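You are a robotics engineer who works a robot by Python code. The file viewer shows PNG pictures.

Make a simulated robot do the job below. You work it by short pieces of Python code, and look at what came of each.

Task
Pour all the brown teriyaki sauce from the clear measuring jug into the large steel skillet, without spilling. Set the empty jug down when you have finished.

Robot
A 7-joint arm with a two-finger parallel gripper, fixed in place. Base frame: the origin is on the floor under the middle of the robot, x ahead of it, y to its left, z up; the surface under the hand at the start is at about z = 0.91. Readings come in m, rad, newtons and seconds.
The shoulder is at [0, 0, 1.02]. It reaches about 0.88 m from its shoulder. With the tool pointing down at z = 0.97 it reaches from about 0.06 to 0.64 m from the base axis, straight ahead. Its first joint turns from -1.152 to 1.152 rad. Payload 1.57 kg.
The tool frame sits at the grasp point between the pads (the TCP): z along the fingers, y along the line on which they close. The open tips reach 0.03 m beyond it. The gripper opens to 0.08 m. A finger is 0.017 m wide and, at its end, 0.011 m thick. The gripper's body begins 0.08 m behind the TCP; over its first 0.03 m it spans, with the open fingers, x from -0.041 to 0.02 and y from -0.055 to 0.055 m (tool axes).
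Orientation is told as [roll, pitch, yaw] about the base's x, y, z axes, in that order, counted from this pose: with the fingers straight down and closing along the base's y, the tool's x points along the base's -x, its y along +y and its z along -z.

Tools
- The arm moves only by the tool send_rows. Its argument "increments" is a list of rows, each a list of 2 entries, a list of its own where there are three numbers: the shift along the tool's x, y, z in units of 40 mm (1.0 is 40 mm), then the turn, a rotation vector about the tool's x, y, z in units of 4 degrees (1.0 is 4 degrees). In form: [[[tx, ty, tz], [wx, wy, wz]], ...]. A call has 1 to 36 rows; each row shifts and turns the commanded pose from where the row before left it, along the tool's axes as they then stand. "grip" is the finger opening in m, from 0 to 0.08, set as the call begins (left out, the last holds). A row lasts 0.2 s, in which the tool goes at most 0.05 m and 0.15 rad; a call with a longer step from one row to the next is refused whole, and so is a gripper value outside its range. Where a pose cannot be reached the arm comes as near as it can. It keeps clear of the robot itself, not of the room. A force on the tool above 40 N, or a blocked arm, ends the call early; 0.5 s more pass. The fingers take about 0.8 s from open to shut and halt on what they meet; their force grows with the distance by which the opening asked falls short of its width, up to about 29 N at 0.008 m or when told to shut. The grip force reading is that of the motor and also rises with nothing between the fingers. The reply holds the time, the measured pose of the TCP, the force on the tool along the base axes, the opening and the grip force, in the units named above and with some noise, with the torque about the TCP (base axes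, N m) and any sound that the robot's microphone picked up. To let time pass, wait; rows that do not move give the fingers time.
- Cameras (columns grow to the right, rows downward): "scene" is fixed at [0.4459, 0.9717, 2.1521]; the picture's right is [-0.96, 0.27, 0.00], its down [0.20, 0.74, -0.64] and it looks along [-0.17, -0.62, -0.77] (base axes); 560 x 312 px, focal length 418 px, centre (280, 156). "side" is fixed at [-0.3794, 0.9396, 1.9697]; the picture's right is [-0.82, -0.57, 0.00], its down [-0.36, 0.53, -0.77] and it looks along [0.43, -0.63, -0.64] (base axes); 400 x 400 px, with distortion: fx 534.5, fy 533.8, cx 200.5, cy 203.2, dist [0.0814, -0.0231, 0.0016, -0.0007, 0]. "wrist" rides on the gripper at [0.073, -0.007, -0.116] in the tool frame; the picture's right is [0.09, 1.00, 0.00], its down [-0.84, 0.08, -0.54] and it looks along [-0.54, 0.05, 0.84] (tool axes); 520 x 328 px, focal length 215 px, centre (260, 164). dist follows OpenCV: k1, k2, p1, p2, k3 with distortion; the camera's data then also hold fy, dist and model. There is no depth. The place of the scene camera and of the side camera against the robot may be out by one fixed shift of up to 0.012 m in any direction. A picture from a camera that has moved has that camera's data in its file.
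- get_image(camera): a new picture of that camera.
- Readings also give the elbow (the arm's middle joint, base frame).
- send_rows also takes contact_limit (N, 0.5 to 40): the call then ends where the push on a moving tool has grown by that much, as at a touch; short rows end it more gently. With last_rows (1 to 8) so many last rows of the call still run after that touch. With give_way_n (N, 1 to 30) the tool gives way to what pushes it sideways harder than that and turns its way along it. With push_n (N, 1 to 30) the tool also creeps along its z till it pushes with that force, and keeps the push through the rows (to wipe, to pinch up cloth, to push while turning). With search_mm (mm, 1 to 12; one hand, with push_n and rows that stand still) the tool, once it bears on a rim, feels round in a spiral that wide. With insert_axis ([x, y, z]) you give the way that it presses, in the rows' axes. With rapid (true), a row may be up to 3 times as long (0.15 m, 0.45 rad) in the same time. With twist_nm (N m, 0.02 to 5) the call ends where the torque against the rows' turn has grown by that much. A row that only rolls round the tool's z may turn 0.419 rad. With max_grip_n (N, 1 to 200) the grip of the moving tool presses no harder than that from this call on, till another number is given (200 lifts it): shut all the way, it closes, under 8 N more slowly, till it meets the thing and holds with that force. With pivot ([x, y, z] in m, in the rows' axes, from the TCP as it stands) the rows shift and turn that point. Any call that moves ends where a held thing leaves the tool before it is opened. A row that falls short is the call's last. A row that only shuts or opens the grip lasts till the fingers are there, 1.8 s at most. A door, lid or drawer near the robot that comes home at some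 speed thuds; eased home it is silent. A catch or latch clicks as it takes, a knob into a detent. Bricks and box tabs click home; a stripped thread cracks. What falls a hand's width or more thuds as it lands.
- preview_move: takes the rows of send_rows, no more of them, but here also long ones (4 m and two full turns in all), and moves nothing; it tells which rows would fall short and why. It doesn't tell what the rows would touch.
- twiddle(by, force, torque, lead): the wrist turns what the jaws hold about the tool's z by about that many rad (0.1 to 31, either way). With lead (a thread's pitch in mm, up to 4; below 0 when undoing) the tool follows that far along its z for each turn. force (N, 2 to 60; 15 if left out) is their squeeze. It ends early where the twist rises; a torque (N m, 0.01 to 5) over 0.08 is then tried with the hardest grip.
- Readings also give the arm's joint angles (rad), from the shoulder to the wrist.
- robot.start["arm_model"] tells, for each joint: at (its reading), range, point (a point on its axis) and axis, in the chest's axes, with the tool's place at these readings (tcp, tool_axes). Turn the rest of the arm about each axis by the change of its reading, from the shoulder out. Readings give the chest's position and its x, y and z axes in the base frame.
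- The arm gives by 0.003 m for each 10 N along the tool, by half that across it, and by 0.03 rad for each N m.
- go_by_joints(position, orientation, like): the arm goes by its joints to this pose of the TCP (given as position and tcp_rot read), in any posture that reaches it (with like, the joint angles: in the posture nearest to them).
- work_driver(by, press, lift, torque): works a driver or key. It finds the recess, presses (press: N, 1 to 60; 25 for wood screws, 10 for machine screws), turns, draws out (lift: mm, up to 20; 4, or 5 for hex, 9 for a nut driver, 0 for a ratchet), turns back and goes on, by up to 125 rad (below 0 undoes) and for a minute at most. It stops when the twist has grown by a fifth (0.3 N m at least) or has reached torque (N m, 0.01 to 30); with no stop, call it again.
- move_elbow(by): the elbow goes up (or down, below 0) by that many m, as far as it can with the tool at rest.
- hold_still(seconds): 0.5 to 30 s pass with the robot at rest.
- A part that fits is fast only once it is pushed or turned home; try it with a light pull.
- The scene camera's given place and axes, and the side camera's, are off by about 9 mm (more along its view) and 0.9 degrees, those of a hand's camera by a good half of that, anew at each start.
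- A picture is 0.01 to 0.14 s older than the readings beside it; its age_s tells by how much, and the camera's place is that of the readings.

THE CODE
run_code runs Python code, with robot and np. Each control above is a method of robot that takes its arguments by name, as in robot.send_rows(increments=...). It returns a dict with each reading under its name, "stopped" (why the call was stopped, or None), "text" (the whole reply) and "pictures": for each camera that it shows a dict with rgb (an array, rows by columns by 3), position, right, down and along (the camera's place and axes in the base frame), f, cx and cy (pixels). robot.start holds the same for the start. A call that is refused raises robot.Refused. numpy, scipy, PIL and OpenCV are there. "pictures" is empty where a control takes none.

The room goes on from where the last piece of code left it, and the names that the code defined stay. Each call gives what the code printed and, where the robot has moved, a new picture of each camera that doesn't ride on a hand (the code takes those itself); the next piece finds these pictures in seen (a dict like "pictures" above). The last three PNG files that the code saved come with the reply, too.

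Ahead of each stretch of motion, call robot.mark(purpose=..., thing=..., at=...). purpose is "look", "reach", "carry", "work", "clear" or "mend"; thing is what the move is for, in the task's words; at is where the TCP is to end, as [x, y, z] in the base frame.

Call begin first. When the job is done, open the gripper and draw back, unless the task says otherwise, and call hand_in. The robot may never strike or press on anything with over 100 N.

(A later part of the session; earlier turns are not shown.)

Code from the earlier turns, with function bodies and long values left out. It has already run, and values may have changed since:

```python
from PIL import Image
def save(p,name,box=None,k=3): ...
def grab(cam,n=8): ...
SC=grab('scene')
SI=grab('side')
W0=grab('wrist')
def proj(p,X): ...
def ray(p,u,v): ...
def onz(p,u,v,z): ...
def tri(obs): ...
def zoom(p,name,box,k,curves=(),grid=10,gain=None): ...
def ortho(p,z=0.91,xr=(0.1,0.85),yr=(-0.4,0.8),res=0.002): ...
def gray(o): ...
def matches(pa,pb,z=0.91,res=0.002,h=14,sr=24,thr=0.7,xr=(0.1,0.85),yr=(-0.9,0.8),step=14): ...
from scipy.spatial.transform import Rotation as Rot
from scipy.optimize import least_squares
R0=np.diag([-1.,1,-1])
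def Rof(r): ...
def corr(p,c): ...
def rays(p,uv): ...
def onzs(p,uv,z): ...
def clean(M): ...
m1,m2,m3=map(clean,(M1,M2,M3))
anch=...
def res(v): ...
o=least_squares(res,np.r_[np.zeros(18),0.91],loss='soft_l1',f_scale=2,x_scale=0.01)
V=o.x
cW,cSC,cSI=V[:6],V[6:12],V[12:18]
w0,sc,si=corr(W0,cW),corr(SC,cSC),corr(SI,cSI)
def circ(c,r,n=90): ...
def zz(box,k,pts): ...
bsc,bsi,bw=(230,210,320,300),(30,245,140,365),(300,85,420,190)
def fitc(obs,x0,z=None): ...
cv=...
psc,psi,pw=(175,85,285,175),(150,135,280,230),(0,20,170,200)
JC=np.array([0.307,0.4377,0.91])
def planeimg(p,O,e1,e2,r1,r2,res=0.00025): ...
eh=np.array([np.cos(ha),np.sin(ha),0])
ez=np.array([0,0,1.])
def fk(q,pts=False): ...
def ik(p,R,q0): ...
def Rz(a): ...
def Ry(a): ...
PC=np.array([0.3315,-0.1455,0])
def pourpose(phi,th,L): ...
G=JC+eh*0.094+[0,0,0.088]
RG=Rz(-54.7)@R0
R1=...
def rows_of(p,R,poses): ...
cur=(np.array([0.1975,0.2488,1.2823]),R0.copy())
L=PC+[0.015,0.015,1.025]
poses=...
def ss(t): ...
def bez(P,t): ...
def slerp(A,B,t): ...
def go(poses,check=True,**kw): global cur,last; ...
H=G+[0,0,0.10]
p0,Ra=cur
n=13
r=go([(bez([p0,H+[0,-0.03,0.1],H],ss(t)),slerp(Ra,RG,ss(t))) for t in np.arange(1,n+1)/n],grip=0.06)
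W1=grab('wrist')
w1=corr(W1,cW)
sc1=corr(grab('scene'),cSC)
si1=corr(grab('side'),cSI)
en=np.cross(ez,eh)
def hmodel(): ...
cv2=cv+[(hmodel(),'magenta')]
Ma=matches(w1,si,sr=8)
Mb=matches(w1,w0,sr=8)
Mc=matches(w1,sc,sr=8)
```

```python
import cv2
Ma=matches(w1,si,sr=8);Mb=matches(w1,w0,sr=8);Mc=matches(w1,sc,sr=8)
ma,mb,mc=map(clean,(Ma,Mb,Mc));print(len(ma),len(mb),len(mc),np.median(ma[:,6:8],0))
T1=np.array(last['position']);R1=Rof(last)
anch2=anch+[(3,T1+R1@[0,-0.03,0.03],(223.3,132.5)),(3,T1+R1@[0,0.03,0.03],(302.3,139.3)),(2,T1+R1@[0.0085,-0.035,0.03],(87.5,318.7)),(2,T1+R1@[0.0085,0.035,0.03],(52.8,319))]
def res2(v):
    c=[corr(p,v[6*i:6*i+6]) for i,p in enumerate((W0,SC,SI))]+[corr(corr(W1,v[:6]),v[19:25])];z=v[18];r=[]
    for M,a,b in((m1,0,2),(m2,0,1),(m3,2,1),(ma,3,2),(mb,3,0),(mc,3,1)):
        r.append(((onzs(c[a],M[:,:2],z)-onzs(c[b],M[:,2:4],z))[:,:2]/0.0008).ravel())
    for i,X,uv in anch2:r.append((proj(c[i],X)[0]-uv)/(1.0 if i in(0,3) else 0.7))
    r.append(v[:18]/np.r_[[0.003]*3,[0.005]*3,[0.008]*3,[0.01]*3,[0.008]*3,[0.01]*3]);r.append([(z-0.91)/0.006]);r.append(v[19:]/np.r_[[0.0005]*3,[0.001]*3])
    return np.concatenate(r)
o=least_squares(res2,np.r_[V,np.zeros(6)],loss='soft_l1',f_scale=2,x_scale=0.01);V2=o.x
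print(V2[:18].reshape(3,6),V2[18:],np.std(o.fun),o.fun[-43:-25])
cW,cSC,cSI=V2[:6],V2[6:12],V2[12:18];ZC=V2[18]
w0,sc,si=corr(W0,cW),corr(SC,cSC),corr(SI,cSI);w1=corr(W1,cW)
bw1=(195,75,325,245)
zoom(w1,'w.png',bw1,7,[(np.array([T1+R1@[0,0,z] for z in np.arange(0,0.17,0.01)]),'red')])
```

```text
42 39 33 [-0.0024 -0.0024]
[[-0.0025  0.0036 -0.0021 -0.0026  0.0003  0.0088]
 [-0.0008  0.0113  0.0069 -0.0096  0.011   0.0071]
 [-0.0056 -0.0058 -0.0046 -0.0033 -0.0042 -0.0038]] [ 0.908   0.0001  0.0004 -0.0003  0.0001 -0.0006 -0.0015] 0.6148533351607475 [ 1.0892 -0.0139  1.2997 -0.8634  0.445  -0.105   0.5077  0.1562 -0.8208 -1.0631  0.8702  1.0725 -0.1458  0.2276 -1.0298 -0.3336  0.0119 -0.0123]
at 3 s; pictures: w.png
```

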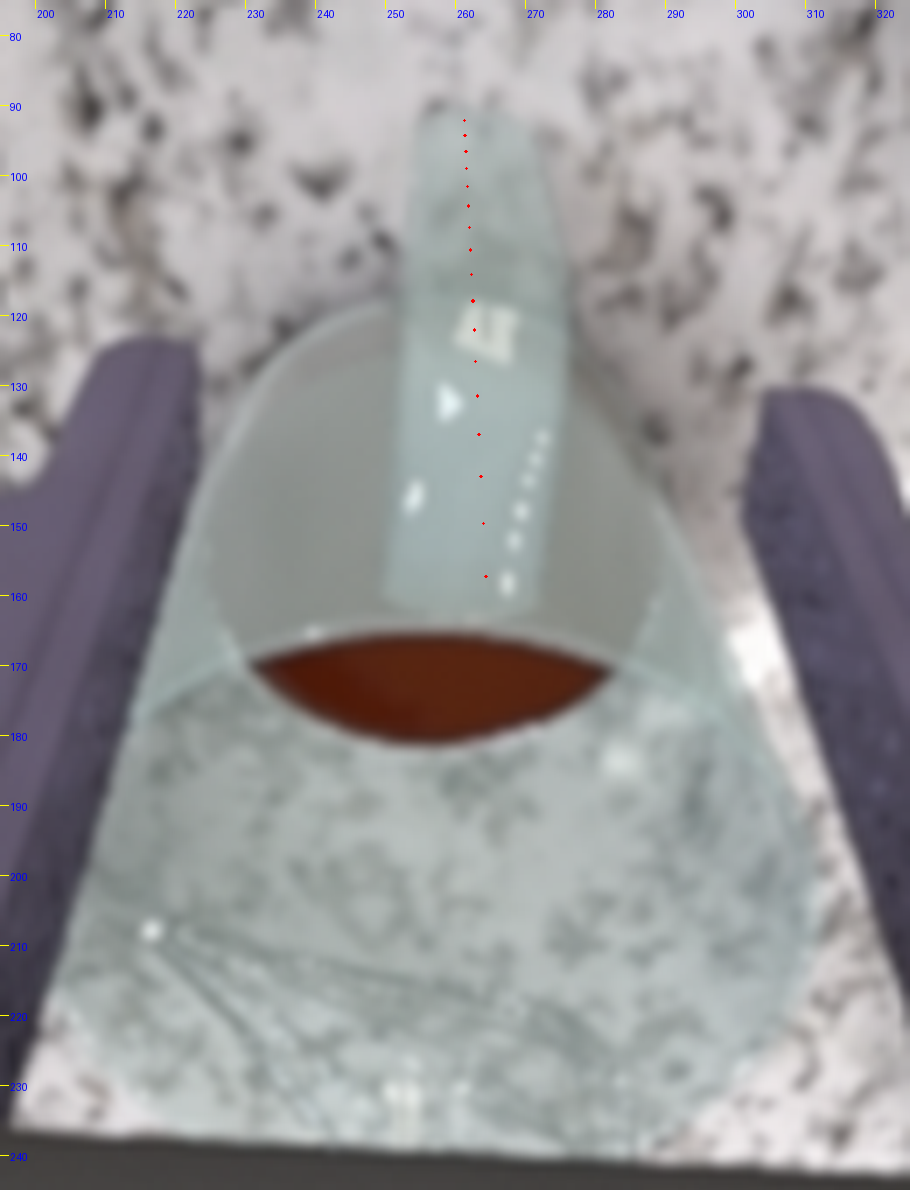

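```python
rim=fitc([(sc,zz(bsc,11,[(305,550),(380,605),(470,617),(560,597),(637,540)])),(si,zz(bsi,9,[(392,555),(470,545),(550,512)])),(w0,zz(bw,9,[(305,465),(400,392),(528,345)])),(w1,zz(bw1,7,[(248,664),(330,637),(430,629),(530,640),(615,672)]))],[0.31,0.43,1.04,0.06])
liq=fitc([(sc,zz(bsc,11,[(305,550),(370,477),(475,438),(570,465),(637,540)])),(si,zz(bsi,9,[(392,555),(470,517),(550,510),(640,555),(320,650)])),(w0,zz(bw,9,[(345,533),(440,495),(510,420),(530,345),(510,270)])),(w1,zz(bw1,7,[(248,664),(330,725),(430,746),(540,725),(615,672),(205,540),(664,560)]))],[0.31,0.43,0.95,0.05])
print(rim,liq)
print('end',tri([(sc,295.5,284.8),(si,78,352),(w0,377.5,105),(w1,263,91)]))
print('spout',tri([(sc,252.3,234.2),(si,85,263.3)]))
for a,b,z in(((420,125),(535,130),0.937),((398,330),(570,345),1.025),((385,590),(540,600),1.035)):
    A,B=onzs(w1,zz(bw1,7,[a,b]),z);m=(A+B)/2;d=m[:2]-rim[0][:2]
    print(m,np.linalg.norm(A-B),np.degrees(np.arctan2(d[1],d[0])),np.linalg.norm(d),R1.T@(m-T1))
pan=fitc([(sc,zz(psc,9,[(130,295),(270,165),(500,117),(700,165),(838,370),(740,560),(460,665),(200,595)])),(si,zz(psi,8,[(99,400),(150,270),(370,152),(540,142),(850,240),(937,400),(850,565),(520,660),(260,605)])),(w0,zz(pw,6,[(180,72),(440,142),(700,340),(888,700),(780,920),(600,965),(300,893),(10,680)]))],[0.33,-0.15,0.97,0.15]);print(pan)
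JC=np.r_[(rim[0][:2]+liq[0][:2])/2,ZC]
ims=[planeimg(p,JC,eh,ez,(0.02,0.14),(0,0.17)) for p in(sc,w0)]
Image.fromarray(np.hstack([np.array(i) for i in ims])).save('h.png')
```

```text
(array([0.3096, 0.4383, 1.0499, 0.055 ]), np.float64(0.0008381021716220294)) (array([0.3095, 0.4373, 0.9387, 0.0487]), np.float64(0.0027821835425660135))
end (array([0.2577, 0.5143, 0.9327]), [array([ 1.1, -0.3]), array([0.5, 1.3]), array([-0.6,  1.7]), array([0.8, 1.7])])
spout (array([0.3542, 0.375 , 1.0449]), [array([-0. , -0.3]), array([-0.2,  0.3])])
[0.2568 0.5141 0.937 ] 0.02111617293773029 124.89215588101827 0.09239852989916074 [-0.0016  0.0026  0.162 ]
[0.2599 0.5096 1.025 ] 0.023543968176484395 124.89428955326319 0.08699145942185618 [-0.0066  0.0022  0.074 ]
[0.2801 0.481  1.035 ] 0.022247064887104897 124.65664597208409 0.05188783708982458 [-0.0416  0.0023  0.0638]
(array([ 0.331 , -0.1479,  0.9656,  0.161 ]), np.float64(0.004079729956526917))
at 3 s; pictures: h.png
```

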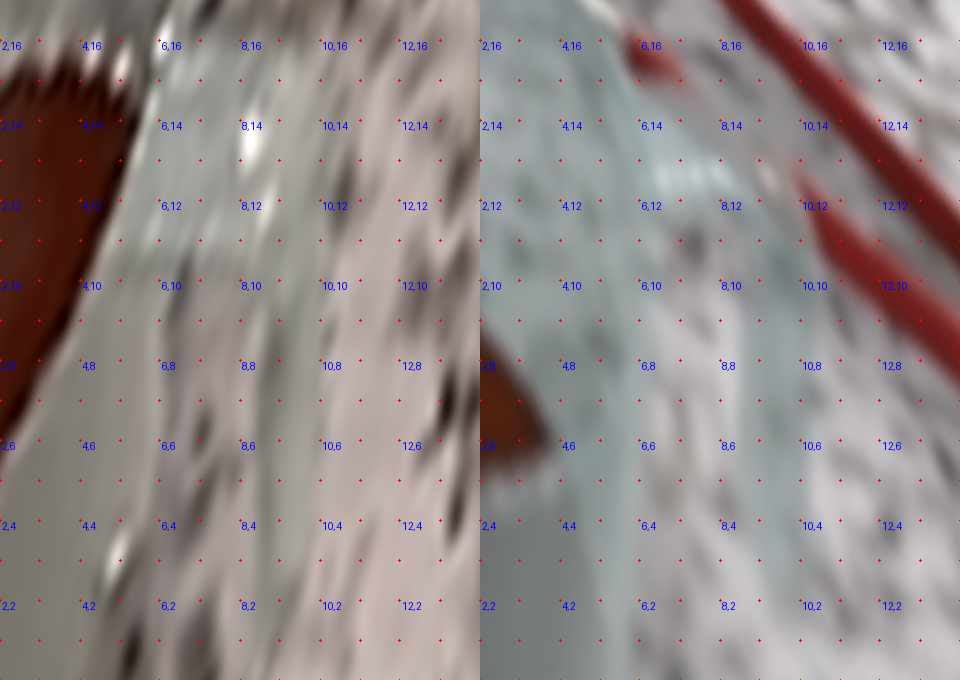

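```python
ha=np.radians(124.9);eh=np.array([np.cos(ha),np.sin(ha),0]);en=np.cross(ez,eh)
G=JC+eh*0.0925;G[2]=0.995;RG=Rz(-55.1)@R0
robot.mark(purpose='reach',thing='clear measuring jug',at=G.tolist())
p0,Ra=cur;n=8
r=go([(bez([p0,G+[0,0,0.05],G],ss(t)),slerp(Ra,RG,ss(t))) for t in np.arange(1,n+1)/n],grip=0.045)
w2=corr(grab('wrist'),cW);sc2=corr(grab('scene'),cSC);si2=corr(grab('side'),cSI)
T2=np.array(last['position']);R2=Rof(last)
zoom(w2,'w.png',(140,60,400,280),4,[(hmodel(),'magenta'),(np.array([T2+R2@[0,0,z] for z in np.arange(-0.05,0.07,0.01)]),'red')],grid=20)
zoom(sc2,'sc.png',(235,200,355,305),8);zoom(si2,'si.png',(0,220,140,375),6)
```

```text
clock: 5.1
position: [0.2563, 0.5153, 0.9962]
tcp_rot: [0.002, -0.002, -0.958]
wrist_force: [0.0, -0.6, 0.7]
torque: [0.01, 0.0, 0.02]
gripper_width: 0.0451
finger_force: 0.1
joint angles: [-1.11, 0.744, 0.131, 0.913, -0.002, 1.353, 2.068]
elbow: [0.1284, 0.2543, 1.2517]
joints allow a turn about the tool's z of: [0.873, -5.061]
chest position: [0.0001, 0.0004, 1.0193]
chest axes: [[1.0, 0.0, 0.0], [0.0, 1.0, 0.0], [0.0, 0.0, 1.0]]
err [-0.0003  0.0017  0.0012] [-0.0005 -0.0028  0.0037]
at 5 s; pictures: scene, side, w.png, sc.png, si.png
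```

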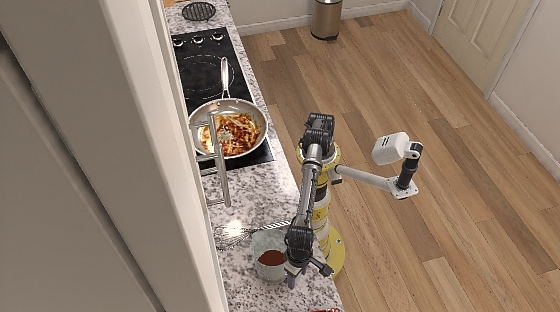

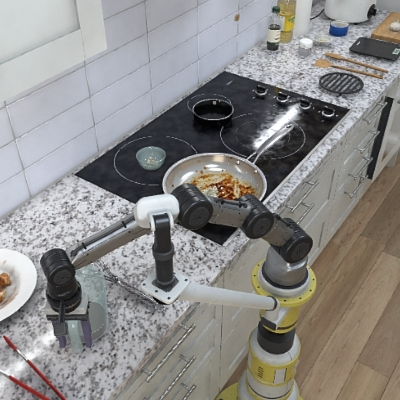

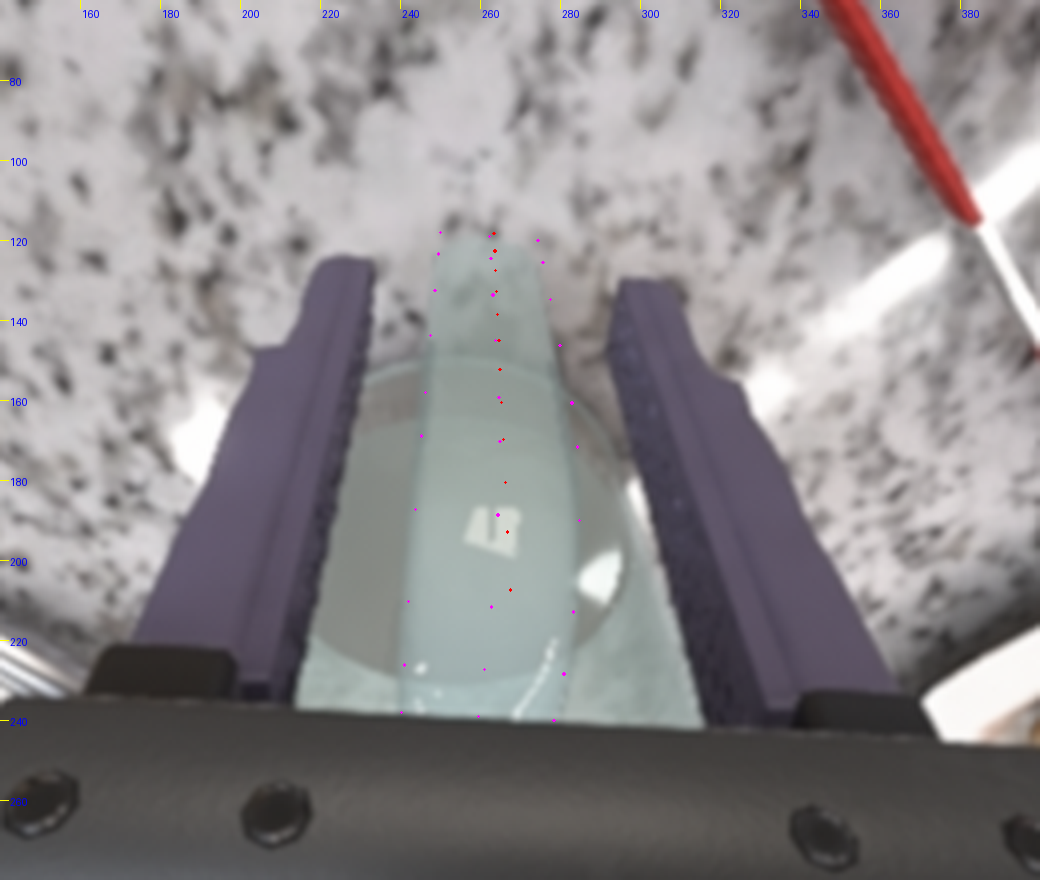

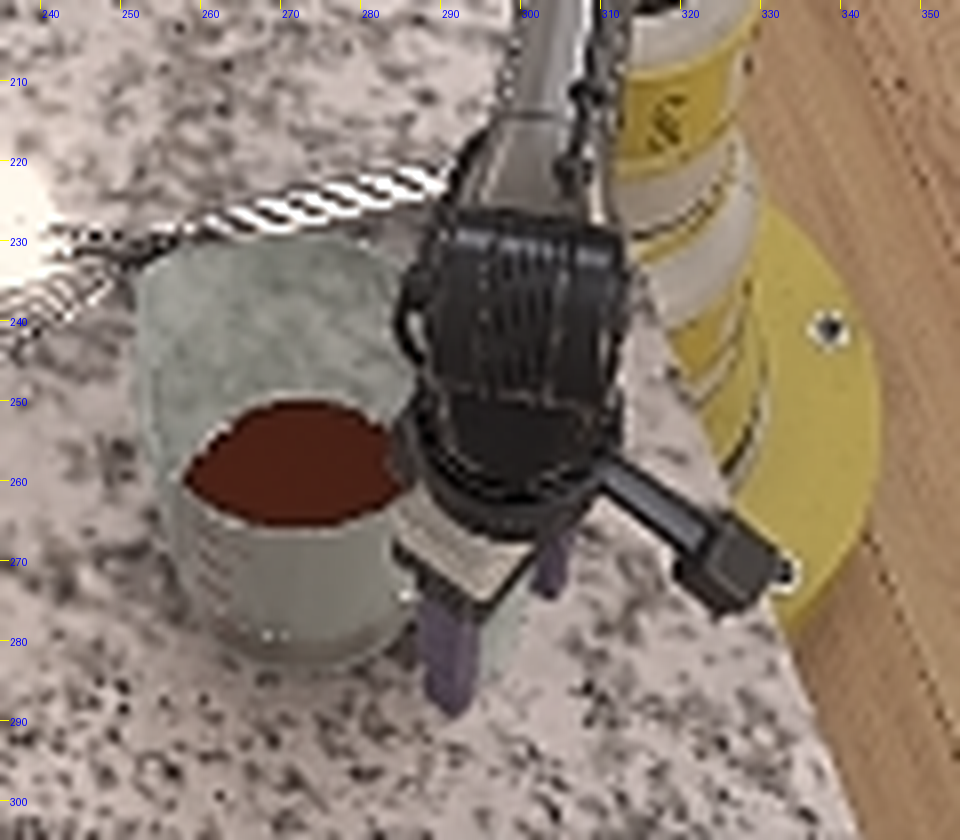

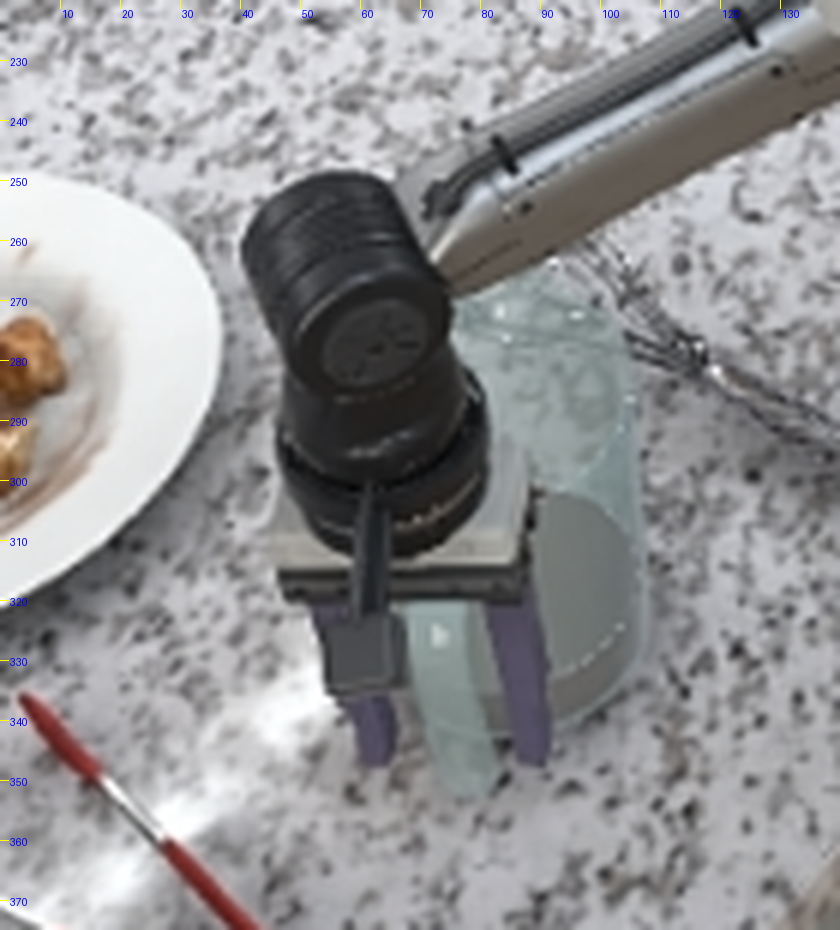

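```python
r=go([cur],check=False,grip=0.0)
w3=corr(grab('wrist'),cW)
zoom(w3,'w.png',(140,60,400,280),4,grid=20)
```

```text
clock: 5.9
position: [0.2563, 0.5151, 0.9962]
tcp_rot: [0.0, -0.001, -0.966]
wrist_force: [-0.3, -0.3, -1.3]
mean force: [-0.29, -0.32, 0.2]
torque: [0.02, 0.05, -0.03]
gripper_width: 0.0216
finger_force: 29.2
joint angles: [-1.11, 0.744, 0.133, 0.913, -0.002, 1.353, 2.075]
elbow: [0.1284, 0.2543, 1.2517]
joints allow a turn about the tool's z of: [0.873, -5.061]
chest position: [0.0001, 0.0004, 1.0193]
chest axes: [[1.0, 0.0, 0.0], [0.0, 1.0, 0.0], [0.0, 0.0, 1.0]]
err [-0.0003  0.0015  0.0012] [-0.0008 -0.0006 -0.0043]
at 6 s; pictures: scene, side, w.png
```

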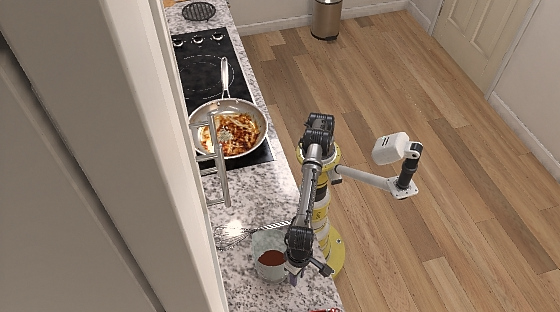

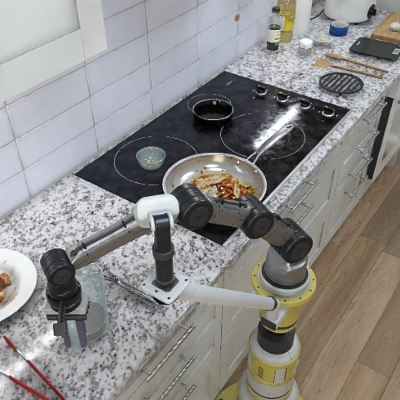

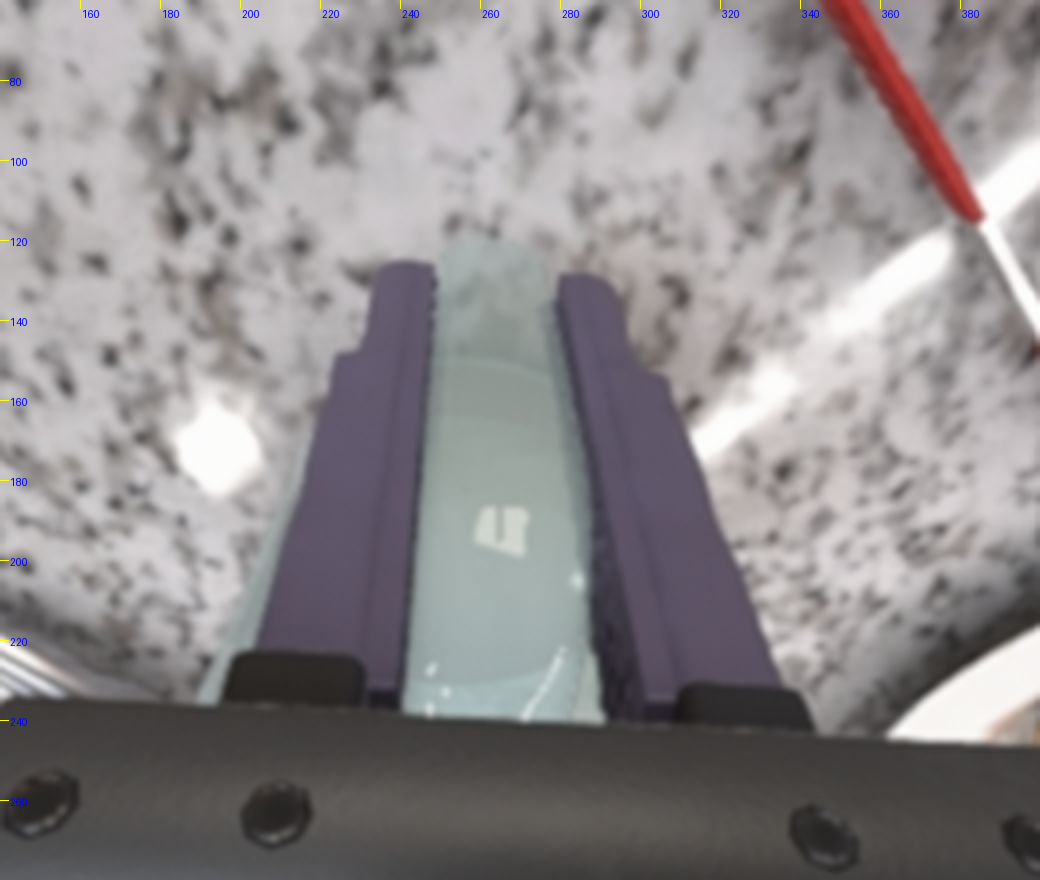

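```python
TG=np.array(last['position']);RGm=Rof(last)
U=G+[0.008,-0.008,0.065]
robot.mark(purpose='carry',thing='clear measuring jug',at=U.tolist())
p0,Ra=cur;n=7
r=go([(bez([p0,p0+[0,0,0.04],U],ss(t)),RG) for t in np.arange(1,n+1)/n])
w4=corr(grab('wrist'),cW);sc4=corr(grab('scene'),cSC);si4=corr(grab('side'),cSI)
JM=[(circ([JC[0],JC[1],1.05],0.058,60),'red'),(circ([JC[0],JC[1],0.91],0.048,60),'lime'),(hmodel(),'magenta'),(np.array([[0.3542,0.375,1.045]]),'yellow')]
JM=[((X-TG)@RGm,c) for X,c in JM]
def jm(r=None):
    r=r or last;return [(X@Rof(r).T+r['position'],c) for X,c in JM]
zoom(w4,'w.png',(140,60,400,280),4,grid=20)
zoom(sc4,'sc.png',(235,190,355,305),8,jm());zoom(si4,'si.png',(0,210,140,365),6,jm())
```

```text
clock: 7.7
position: [0.2644, 0.506, 1.0621]
tcp_rot: [-0.001, 0.003, -0.965]
wrist_force: [0.0, -0.1, -4.9]
torque: [0.26, 0.17, 0.01]
gripper_width: 0.0216
finger_force: 29.0
joint angles: [-1.087, 0.757, 0.044, 0.801, 0.005, 1.538, 2.053]
elbow: [0.1284, 0.2454, 1.2631]
joints allow a turn about the tool's z of: [0.873, -5.061]
chest position: [0.0001, 0.0004, 1.0193]
chest axes: [[1.0, 0.0, 0.0], [0.0, 1.0, 0.0], [0.0, 0.0, 1.0]]
err [-0.0002  0.0004  0.0021] [ 0.0019  0.0025 -0.0033]
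at 8 s; pictures: scene, side, w.png, sc.png, si.png
```

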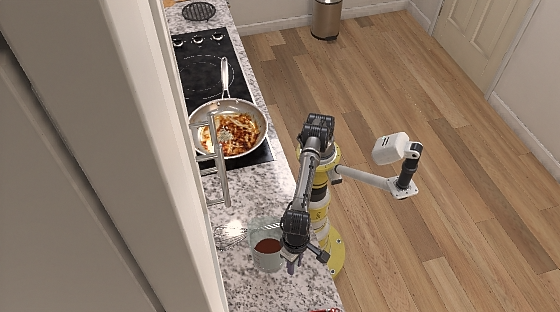

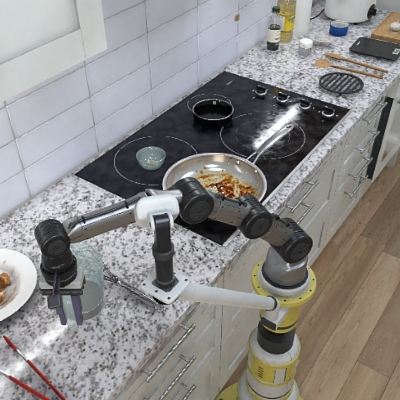

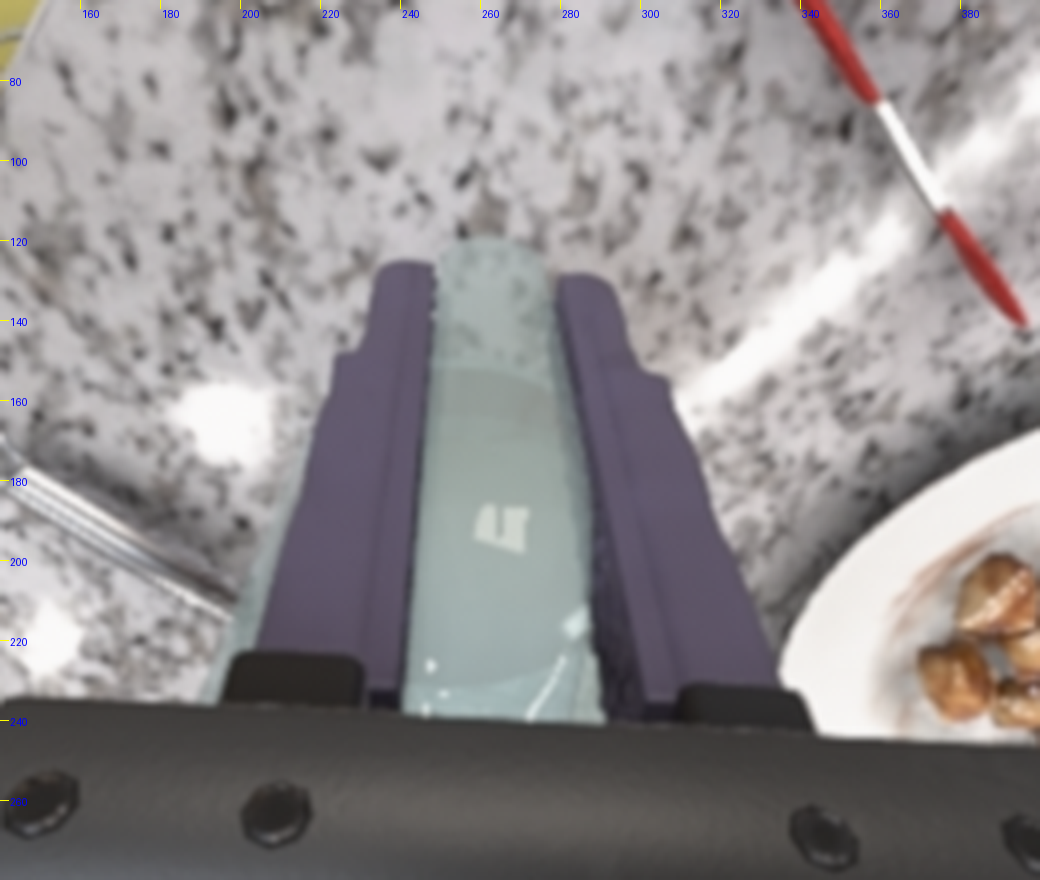

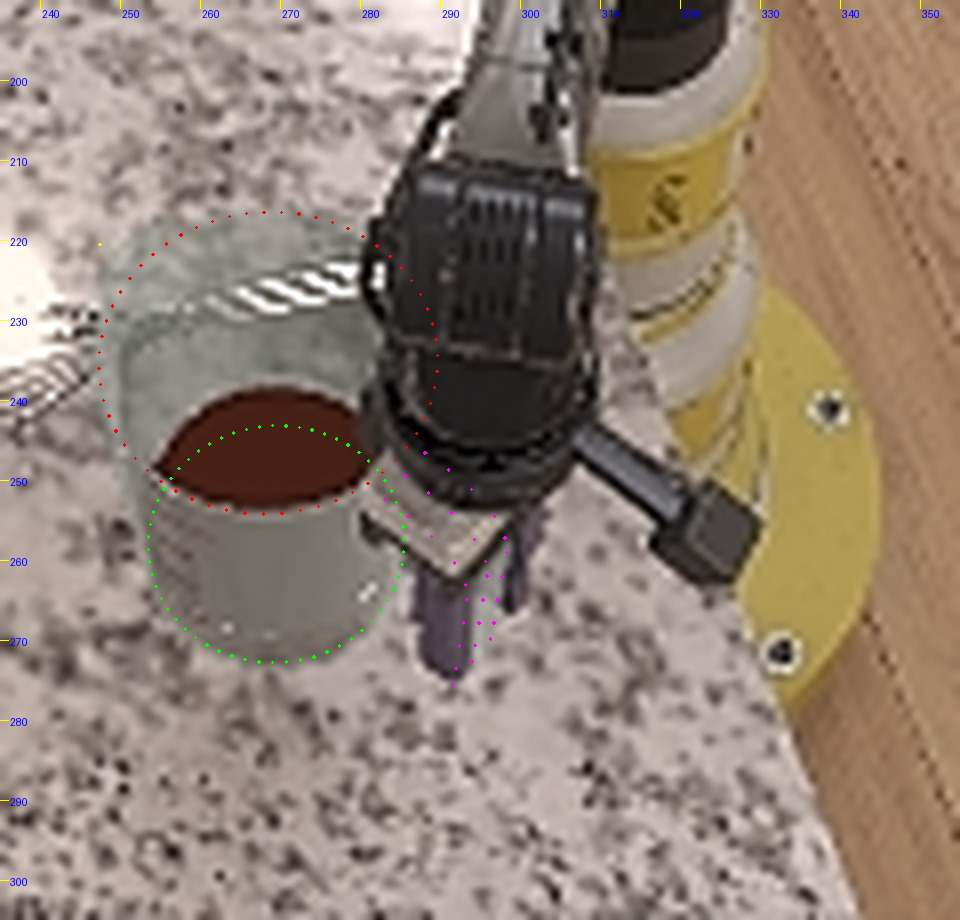

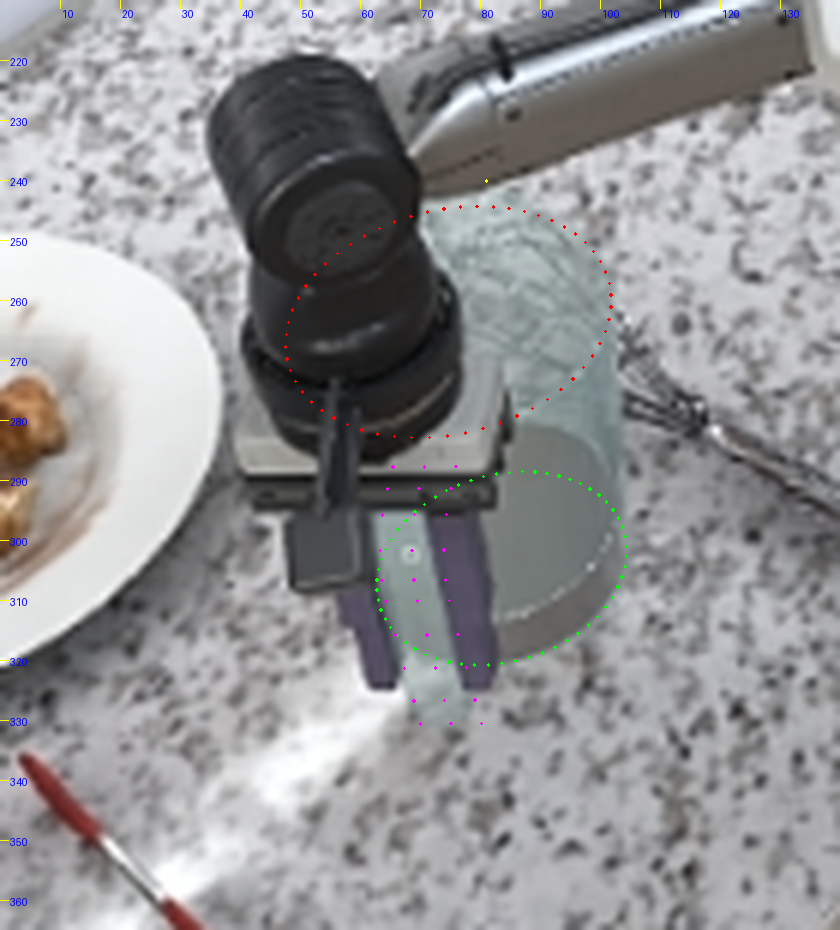

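```python
from scipy.interpolate import PchipInterpolator as PI
LIP=JM[3][0][0].copy();print(LIP)
PC=np.array([0.331,-0.148,0])
g=np.mgrid[-0.08:0.08:0.001,-0.06:0.06:0.001,0.004:0.141:0.001].reshape(3,-1).T
ins=g[np.hypot(g[:,0],g[:,1])<0.046+0.009*g[:,2]/0.141]
print('vol',(ins[:,2]<0.032).sum()/1000)
for th in range(45,95,5):
    t=np.radians(th);h=-ins[:,0]*np.sin(t)+ins[:,2]*np.cos(t)
    print(th,[(h<-a*np.sin(t)+0.137*np.cos(t)).sum()/1000 for a in(0.074,0.055)])
PHI=-155;sdir=Rz(PHI)@[1,0,0];Lxy=PC-0.022*sdir
lz=PI([0,20,40,50,60,70,80,90,130],[1.15,1.125,1.085,1.06,1.037,1.018,1.008,1.005,1.005])
def pp(th):return pourpose(PHI,th,Lxy+[0,0,float(lz(th))])
CM=np.array([-0.094,0,0.03])
def carry(pa,Ra,phia,th1,n):
    pe,Re=pp(th1);c0=pa+Ra@CM;c1=pe+Re@CM;out=[]
    for t in np.arange(0,n+1)/n:
        u=ss(t);c=bez([c0,c0+[0.04,-0.15,0.05],c1+[0,0.14,0.02],c1],u)
        R=Rz(phia+(PHI-phia)*u)@Ry(th1*ss(np.clip((t-0.55)/0.45,0,1)))@R0;out.append((c-R@CM,R))
    return out
body=np.vstack([(circ([JC[0],JC[1],z],0.049+0.01*(z-0.908)/0.142,48)-TG)@RGm for z in np.linspace(0.908,1.05,15)]+[JM[2][0],JM[3][0]])
prim=circ([PC[0],PC[1],0.966],0.158,200)
def clr(p,R):
    X=body@R.T+p;return np.linalg.norm(X[:,None]-prim[None],axis=2).min(),X[:,2].min()
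path=carry(*cur,-55.1,40,27)[1:]
q=np.array(last['joint angles'])
for p,R in path[1::2]+[pp(th) for th in range(40,121,10)]:
    q,e1,e2=ik(p,R,q);print(p,np.round(clr(p,R),3),np.round(q,2),round(e1,4))
print(robot.preview_move(increments=rows_of(*cur,path+[pp(th) for th in range(50,121,10)]))['text'])
```

```text
[-0.171   0.0009 -0.0486]
vol 195.288
45 [np.float64(449.382), np.float64(603.71)]
50 [np.float64(341.656), np.float64(518.85)]
55 [np.float64(240.164), np.float64(424.459)]
60 [np.float64(152.748), np.float64(327.1)]
65 [np.float64(83.049), np.float64(237.755)]
70 [np.float64(32.615), np.float64(158.957)]
75 [np.float64(4.515), np.float64(91.499)]
80 [np.float64(0.0), np.float64(37.738)]
85 [np.float64(0.0), np.float64(3.173)]
90 [np.float64(0.0), np.float64(0.0)]
[0.2687 0.5    1.0623] [0.362 0.974] [-1.08  0.74  0.05  0.82 -0.    1.53  2.07] 0.0
[0.2805 0.4833 1.0685] [0.342 0.98 ] [-1.04  0.7   0.07  0.86 -0.    1.52  2.11] 0.0
[0.3001 0.4552 1.0772] [0.31  0.989] [-0.99  0.64  0.08  0.91 -0.    1.51  2.17] 0.0
[0.3269 0.4156 1.0869] [0.268 0.999] [-0.9   0.57  0.1   0.98 -0.    1.49  2.23] 0.0
[0.3597 0.3648 1.0962] [0.218 1.008] [-0.79  0.51  0.11  1.04 -0.    1.48  2.29] 0.0
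[0.396  0.3048 1.104 ] [0.164 1.016] [-0.66  0.46  0.12  1.08 -0.    1.48  2.34] 0.0
[0.4325 0.2386 1.1095] [0.113 1.021] [-0.5   0.44  0.12  1.09 -0.    1.48  2.39] 0.0
[0.4655 0.1701 1.1141] [0.074 1.023] [-0.34  0.44  0.12  1.09  0.01  1.48  2.42] 0.0
[0.4906 0.1022 1.1236] [0.054 1.019] [-0.17  0.4   0.13  1.11  0.08  1.41  2.42] 0.0
[0.5045 0.0401 1.1354] [0.048 1.012] [-0.    0.32  0.16  1.18  0.19  1.28  2.38] 0.0
[ 0.5075 -0.0113  1.146 ] [0.045 1.005] [0.15 0.22 0.2  1.29 0.33 1.12 2.3 ] 0.0
[ 0.5034 -0.0477  1.1535] [0.043 1.001] [0.26 0.13 0.25 1.39 0.48 0.98 2.19] 0.0
[ 0.4984 -0.0668  1.1572] [0.041 0.998] [0.33 0.07 0.29 1.45 0.6  0.9  2.1 ] 0.0
[ 0.4976 -0.0694  1.1576] [0.041 0.998] [0.34 0.06 0.29 1.46 0.62 0.89 2.08] 0.0
[ 0.4839 -0.0757  1.1597] [0.03  0.994] [ 0.42 -0.06  0.4   1.56  0.92  0.82  1.78] 0.0
[ 0.4662 -0.084   1.1607] [0.027 0.993] [ 0.51 -0.18  0.54  1.63  1.23  0.84  1.45] 0.0
[ 0.445  -0.0939  1.162 ] [0.032 0.998] [ 0.62 -0.27  0.67  1.7   1.49  0.96  1.17] 0.0
[ 0.4209 -0.1051  1.1679] [0.046 1.008] [ 0.72 -0.33  0.76  1.75  1.67  1.13  0.97] 0.0
[ 0.3946 -0.1174  1.176 ] [0.067 1.005] [ 0.83 -0.36  0.84  1.79  1.78  1.34  0.84] 0.0
[ 0.3671 -0.1302  1.1818] [0.089 1.005] [ 0.92 -0.36  0.92  1.81  1.85  1.55  0.74] 0.0
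[ 0.339  -0.1433  1.1823] [0.109 1.005] [ 0.99 -0.33  1.01  1.82  1.89  1.76  0.66] 0.0
[ 0.3113 -0.1562  1.1774] [0.127 1.005] [ 1.04 -0.28  1.1   1.79  1.93  1.97  0.58] 0.0
every row is in reach
at 8 s; pictures: scene, side
```

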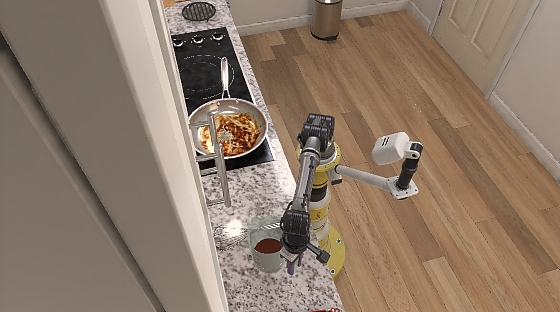

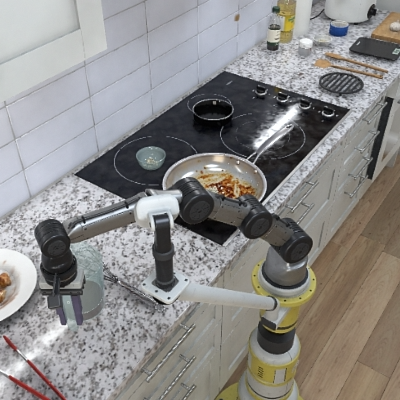

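```python
robot.mark(purpose='carry',thing='clear measuring jug',at=path[-1][0].tolist())
r=go(path)
def look(n=4,model=True):
    global wL,scL,siL
    siL=corr(grab('side',n),cSI);scL=corr(grab('scene',n),cSC);wL=corr(grab('wrist',n),cW)
    m=jm() if model else []
    zoom(wL,'w.png',(0,0,520,328),2,grid=20)
    zoom(scL,'sc.png',(170,50,300,180),7,m);zoom(siL,'si.png',(130,70,290,230),6,m)
look()
```

```text
clock: 13.4
position: [0.4968, -0.0697, 1.1574]
tcp_rot: [-0.004, 0.694, -2.709]
wrist_force: [0.3, -0.3, -4.2]
torque: [0.09, -0.17, 0.02]
gripper_width: 0.0216
finger_force: 29.5
joint angles: [0.335, 0.066, 0.283, 1.461, 0.611, 0.894, 2.089]
elbow: [0.1001, -0.0364, 1.3703]
joints allow a turn about the tool's z of: [0.873, -5.061]
chest position: [0.0001, 0.0004, 1.0193]
chest axes: [[1.0, 0.0, 0.0], [0.0, 1.0, 0.0], [0.0, 0.0, 1.0]]
err [-0.0008 -0.0003 -0.0002] [ 0.001   0.005  -0.0012]
at 13 s; pictures: scene, side, w.png, sc.png, si.png
```

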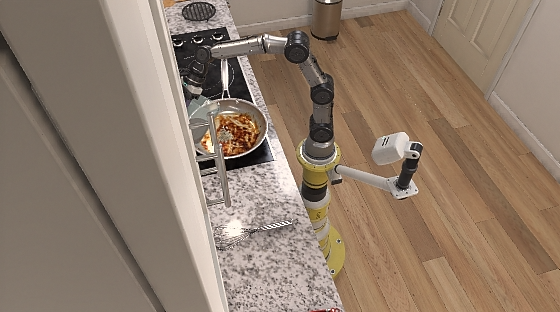

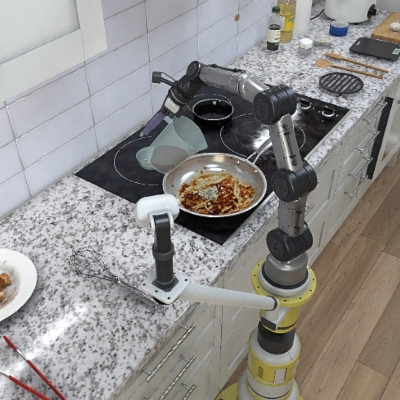

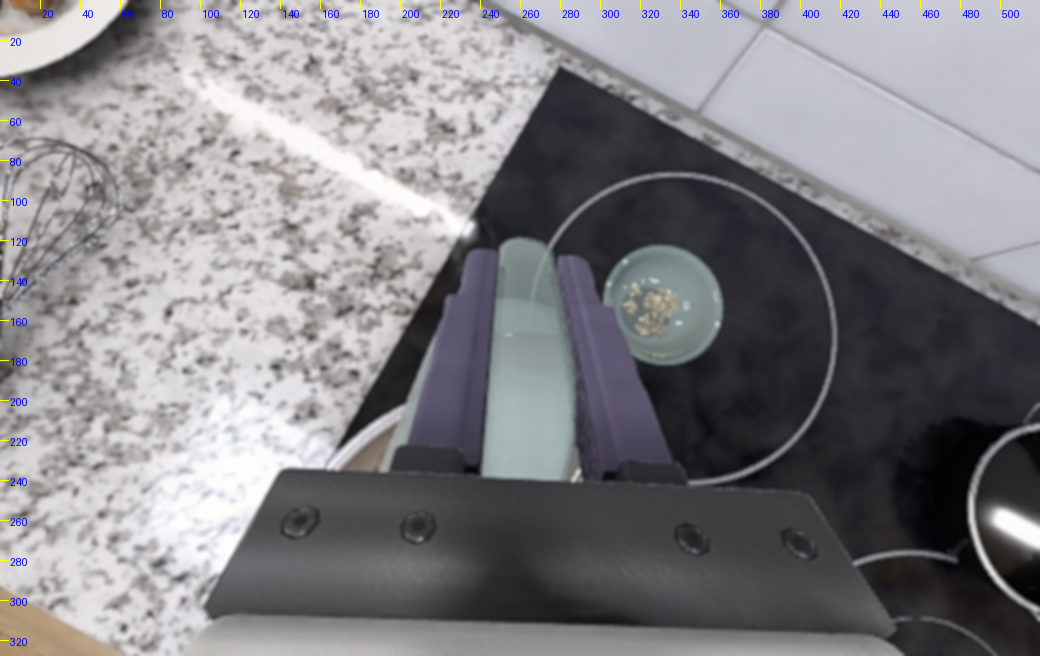

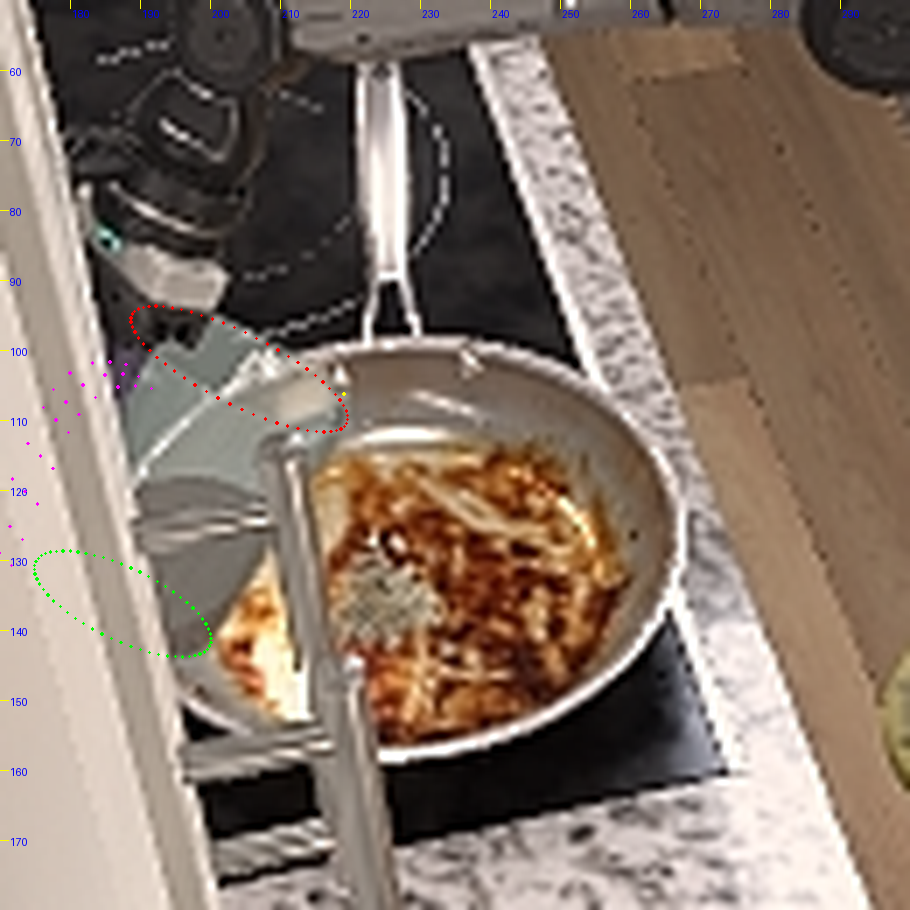

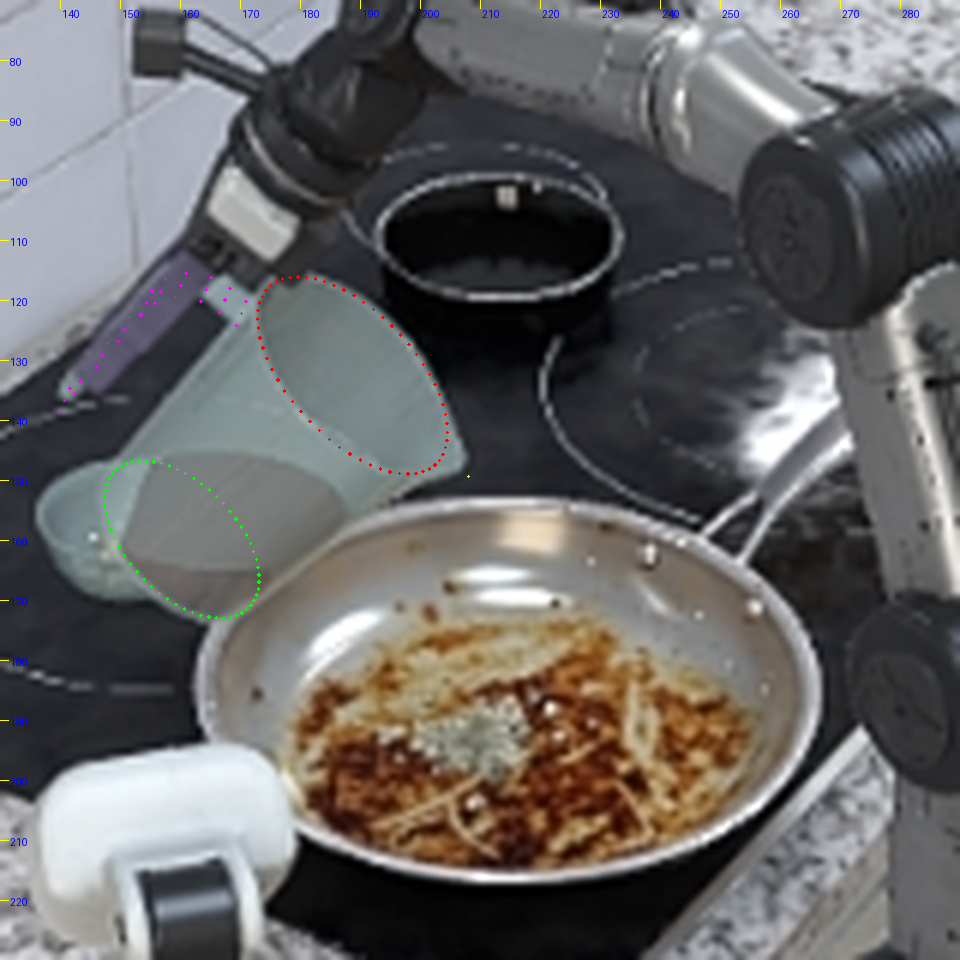

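```python
steps=[0.8,1.8,2.6,2.8,2.6,2.2,1.8,1.5,1.2]+[1.0]*19
ths=40+np.cumsum(steps);print(ths[-1])
robot.mark(purpose='work',thing='teriyaki sauce into the large steel skillet',at=pp(115)[0].tolist())
r=go([pp(t) for t in ths])
a=r['pictures']['side']
look(2,False)
zoom(a,'w.png',(130,70,290,230),6)
```

```text
76.3
clock: 19.3
position: [0.4296, -0.1007, 1.1653]
tcp_rot: [0.002, 1.328, -2.708]
wrist_force: [0.8, -0.1, -3.0]
torque: [-0.02, -0.02, -0.01]
gripper_width: 0.0216
finger_force: 29.2
joint angles: [0.682, -0.243, 0.607, 1.815, 1.625, 1.061, 1.004]
elbow: [0.0402, -0.0302, 1.3635]
joints allow a turn about the tool's z of: [2.094, -4.363]
chest position: [0.0001, 0.0004, 1.0193]
chest axes: [[1.0, 0.0, 0.0], [0.0, 1.0, 0.0], [0.0, 0.0, 1.0]]
err [-0.0005  0.0001  0.0001] [-0.002   0.0031 -0.0047]
Traceback (most recent call last):
  File "code20", line 6, in <module>
    a=r['pictures']['side']
      ~~~~~~~~~~~~~^^^^^^^^
KeyError: 'side'
at 20 s; pictures: scene, side
```

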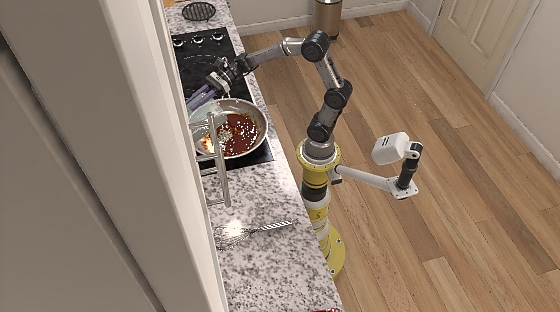

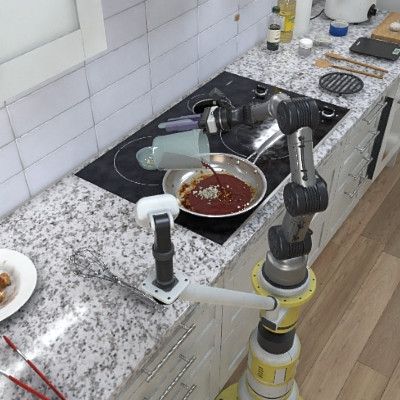

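```python
steps=[0.6]+[1.0]*8+[1.2,1.4,1.6,1.8,2,2.2,2.4,2.6,2.8,2.8,2.8,2.6,2.1,1.3,0.5]
ths=76.3+np.cumsum(steps);print(ths[-1])
r=go([pp(t) for t in ths],check=False)
if not r['stopped']:
    h=robot.hold_still(seconds=3);print(h['text'])
look(6,False)
```

```text
115.0
clock: 29.5
position: [0.3247, -0.1493, 1.1815]
tcp_rot: [-3.137, 1.135, 0.438]
wrist_force: [-0.7, 0.7, -1.7]
torque: [-0.02, 0.08, 0.03]
gripper_width: 0.0215
finger_force: 29.0
joint angles: [1.023, -0.209, 0.911, 1.909, 1.894, 1.888, 0.559]
elbow: [0.0515, -0.0896, 1.3222]
joints allow a turn about the tool's z of: [2.618, -3.84]
chest position: [0.0001, 0.0004, 1.0193]
chest axes: [[1.0, 0.0, 0.0], [0.0, 1.0, 0.0], [0.0, 0.0, 1.0]]
err [-0.0003  0.0005  0.001 ] [ 0.0015  0.0013 -0.0025]
clock: 32.9
position: [0.3248, -0.1492, 1.1813]
tcp_rot: [-3.136, 1.134, 0.44]
wrist_force: [0.0, -0.4, -2.0]
mean force: [-0.11, 0.03, -1.36]
torque: [-0.02, 0.06, 0.01]
gripper_width: 0.0215
finger_force: 29.3
joint angles: [1.023, -0.209, 0.911, 1.911, 1.894, 1.888, 0.56]
elbow: [0.0515, -0.0896, 1.3222]
chest position: [0.0001, 0.0004, 1.0193]
chest axes: [[1.0, 0.0, 0.0], [0.0, 1.0, 0.0], [0.0, 0.0, 1.0]]
at 33 s; pictures: scene, side, w.png, sc.png, si.png
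```

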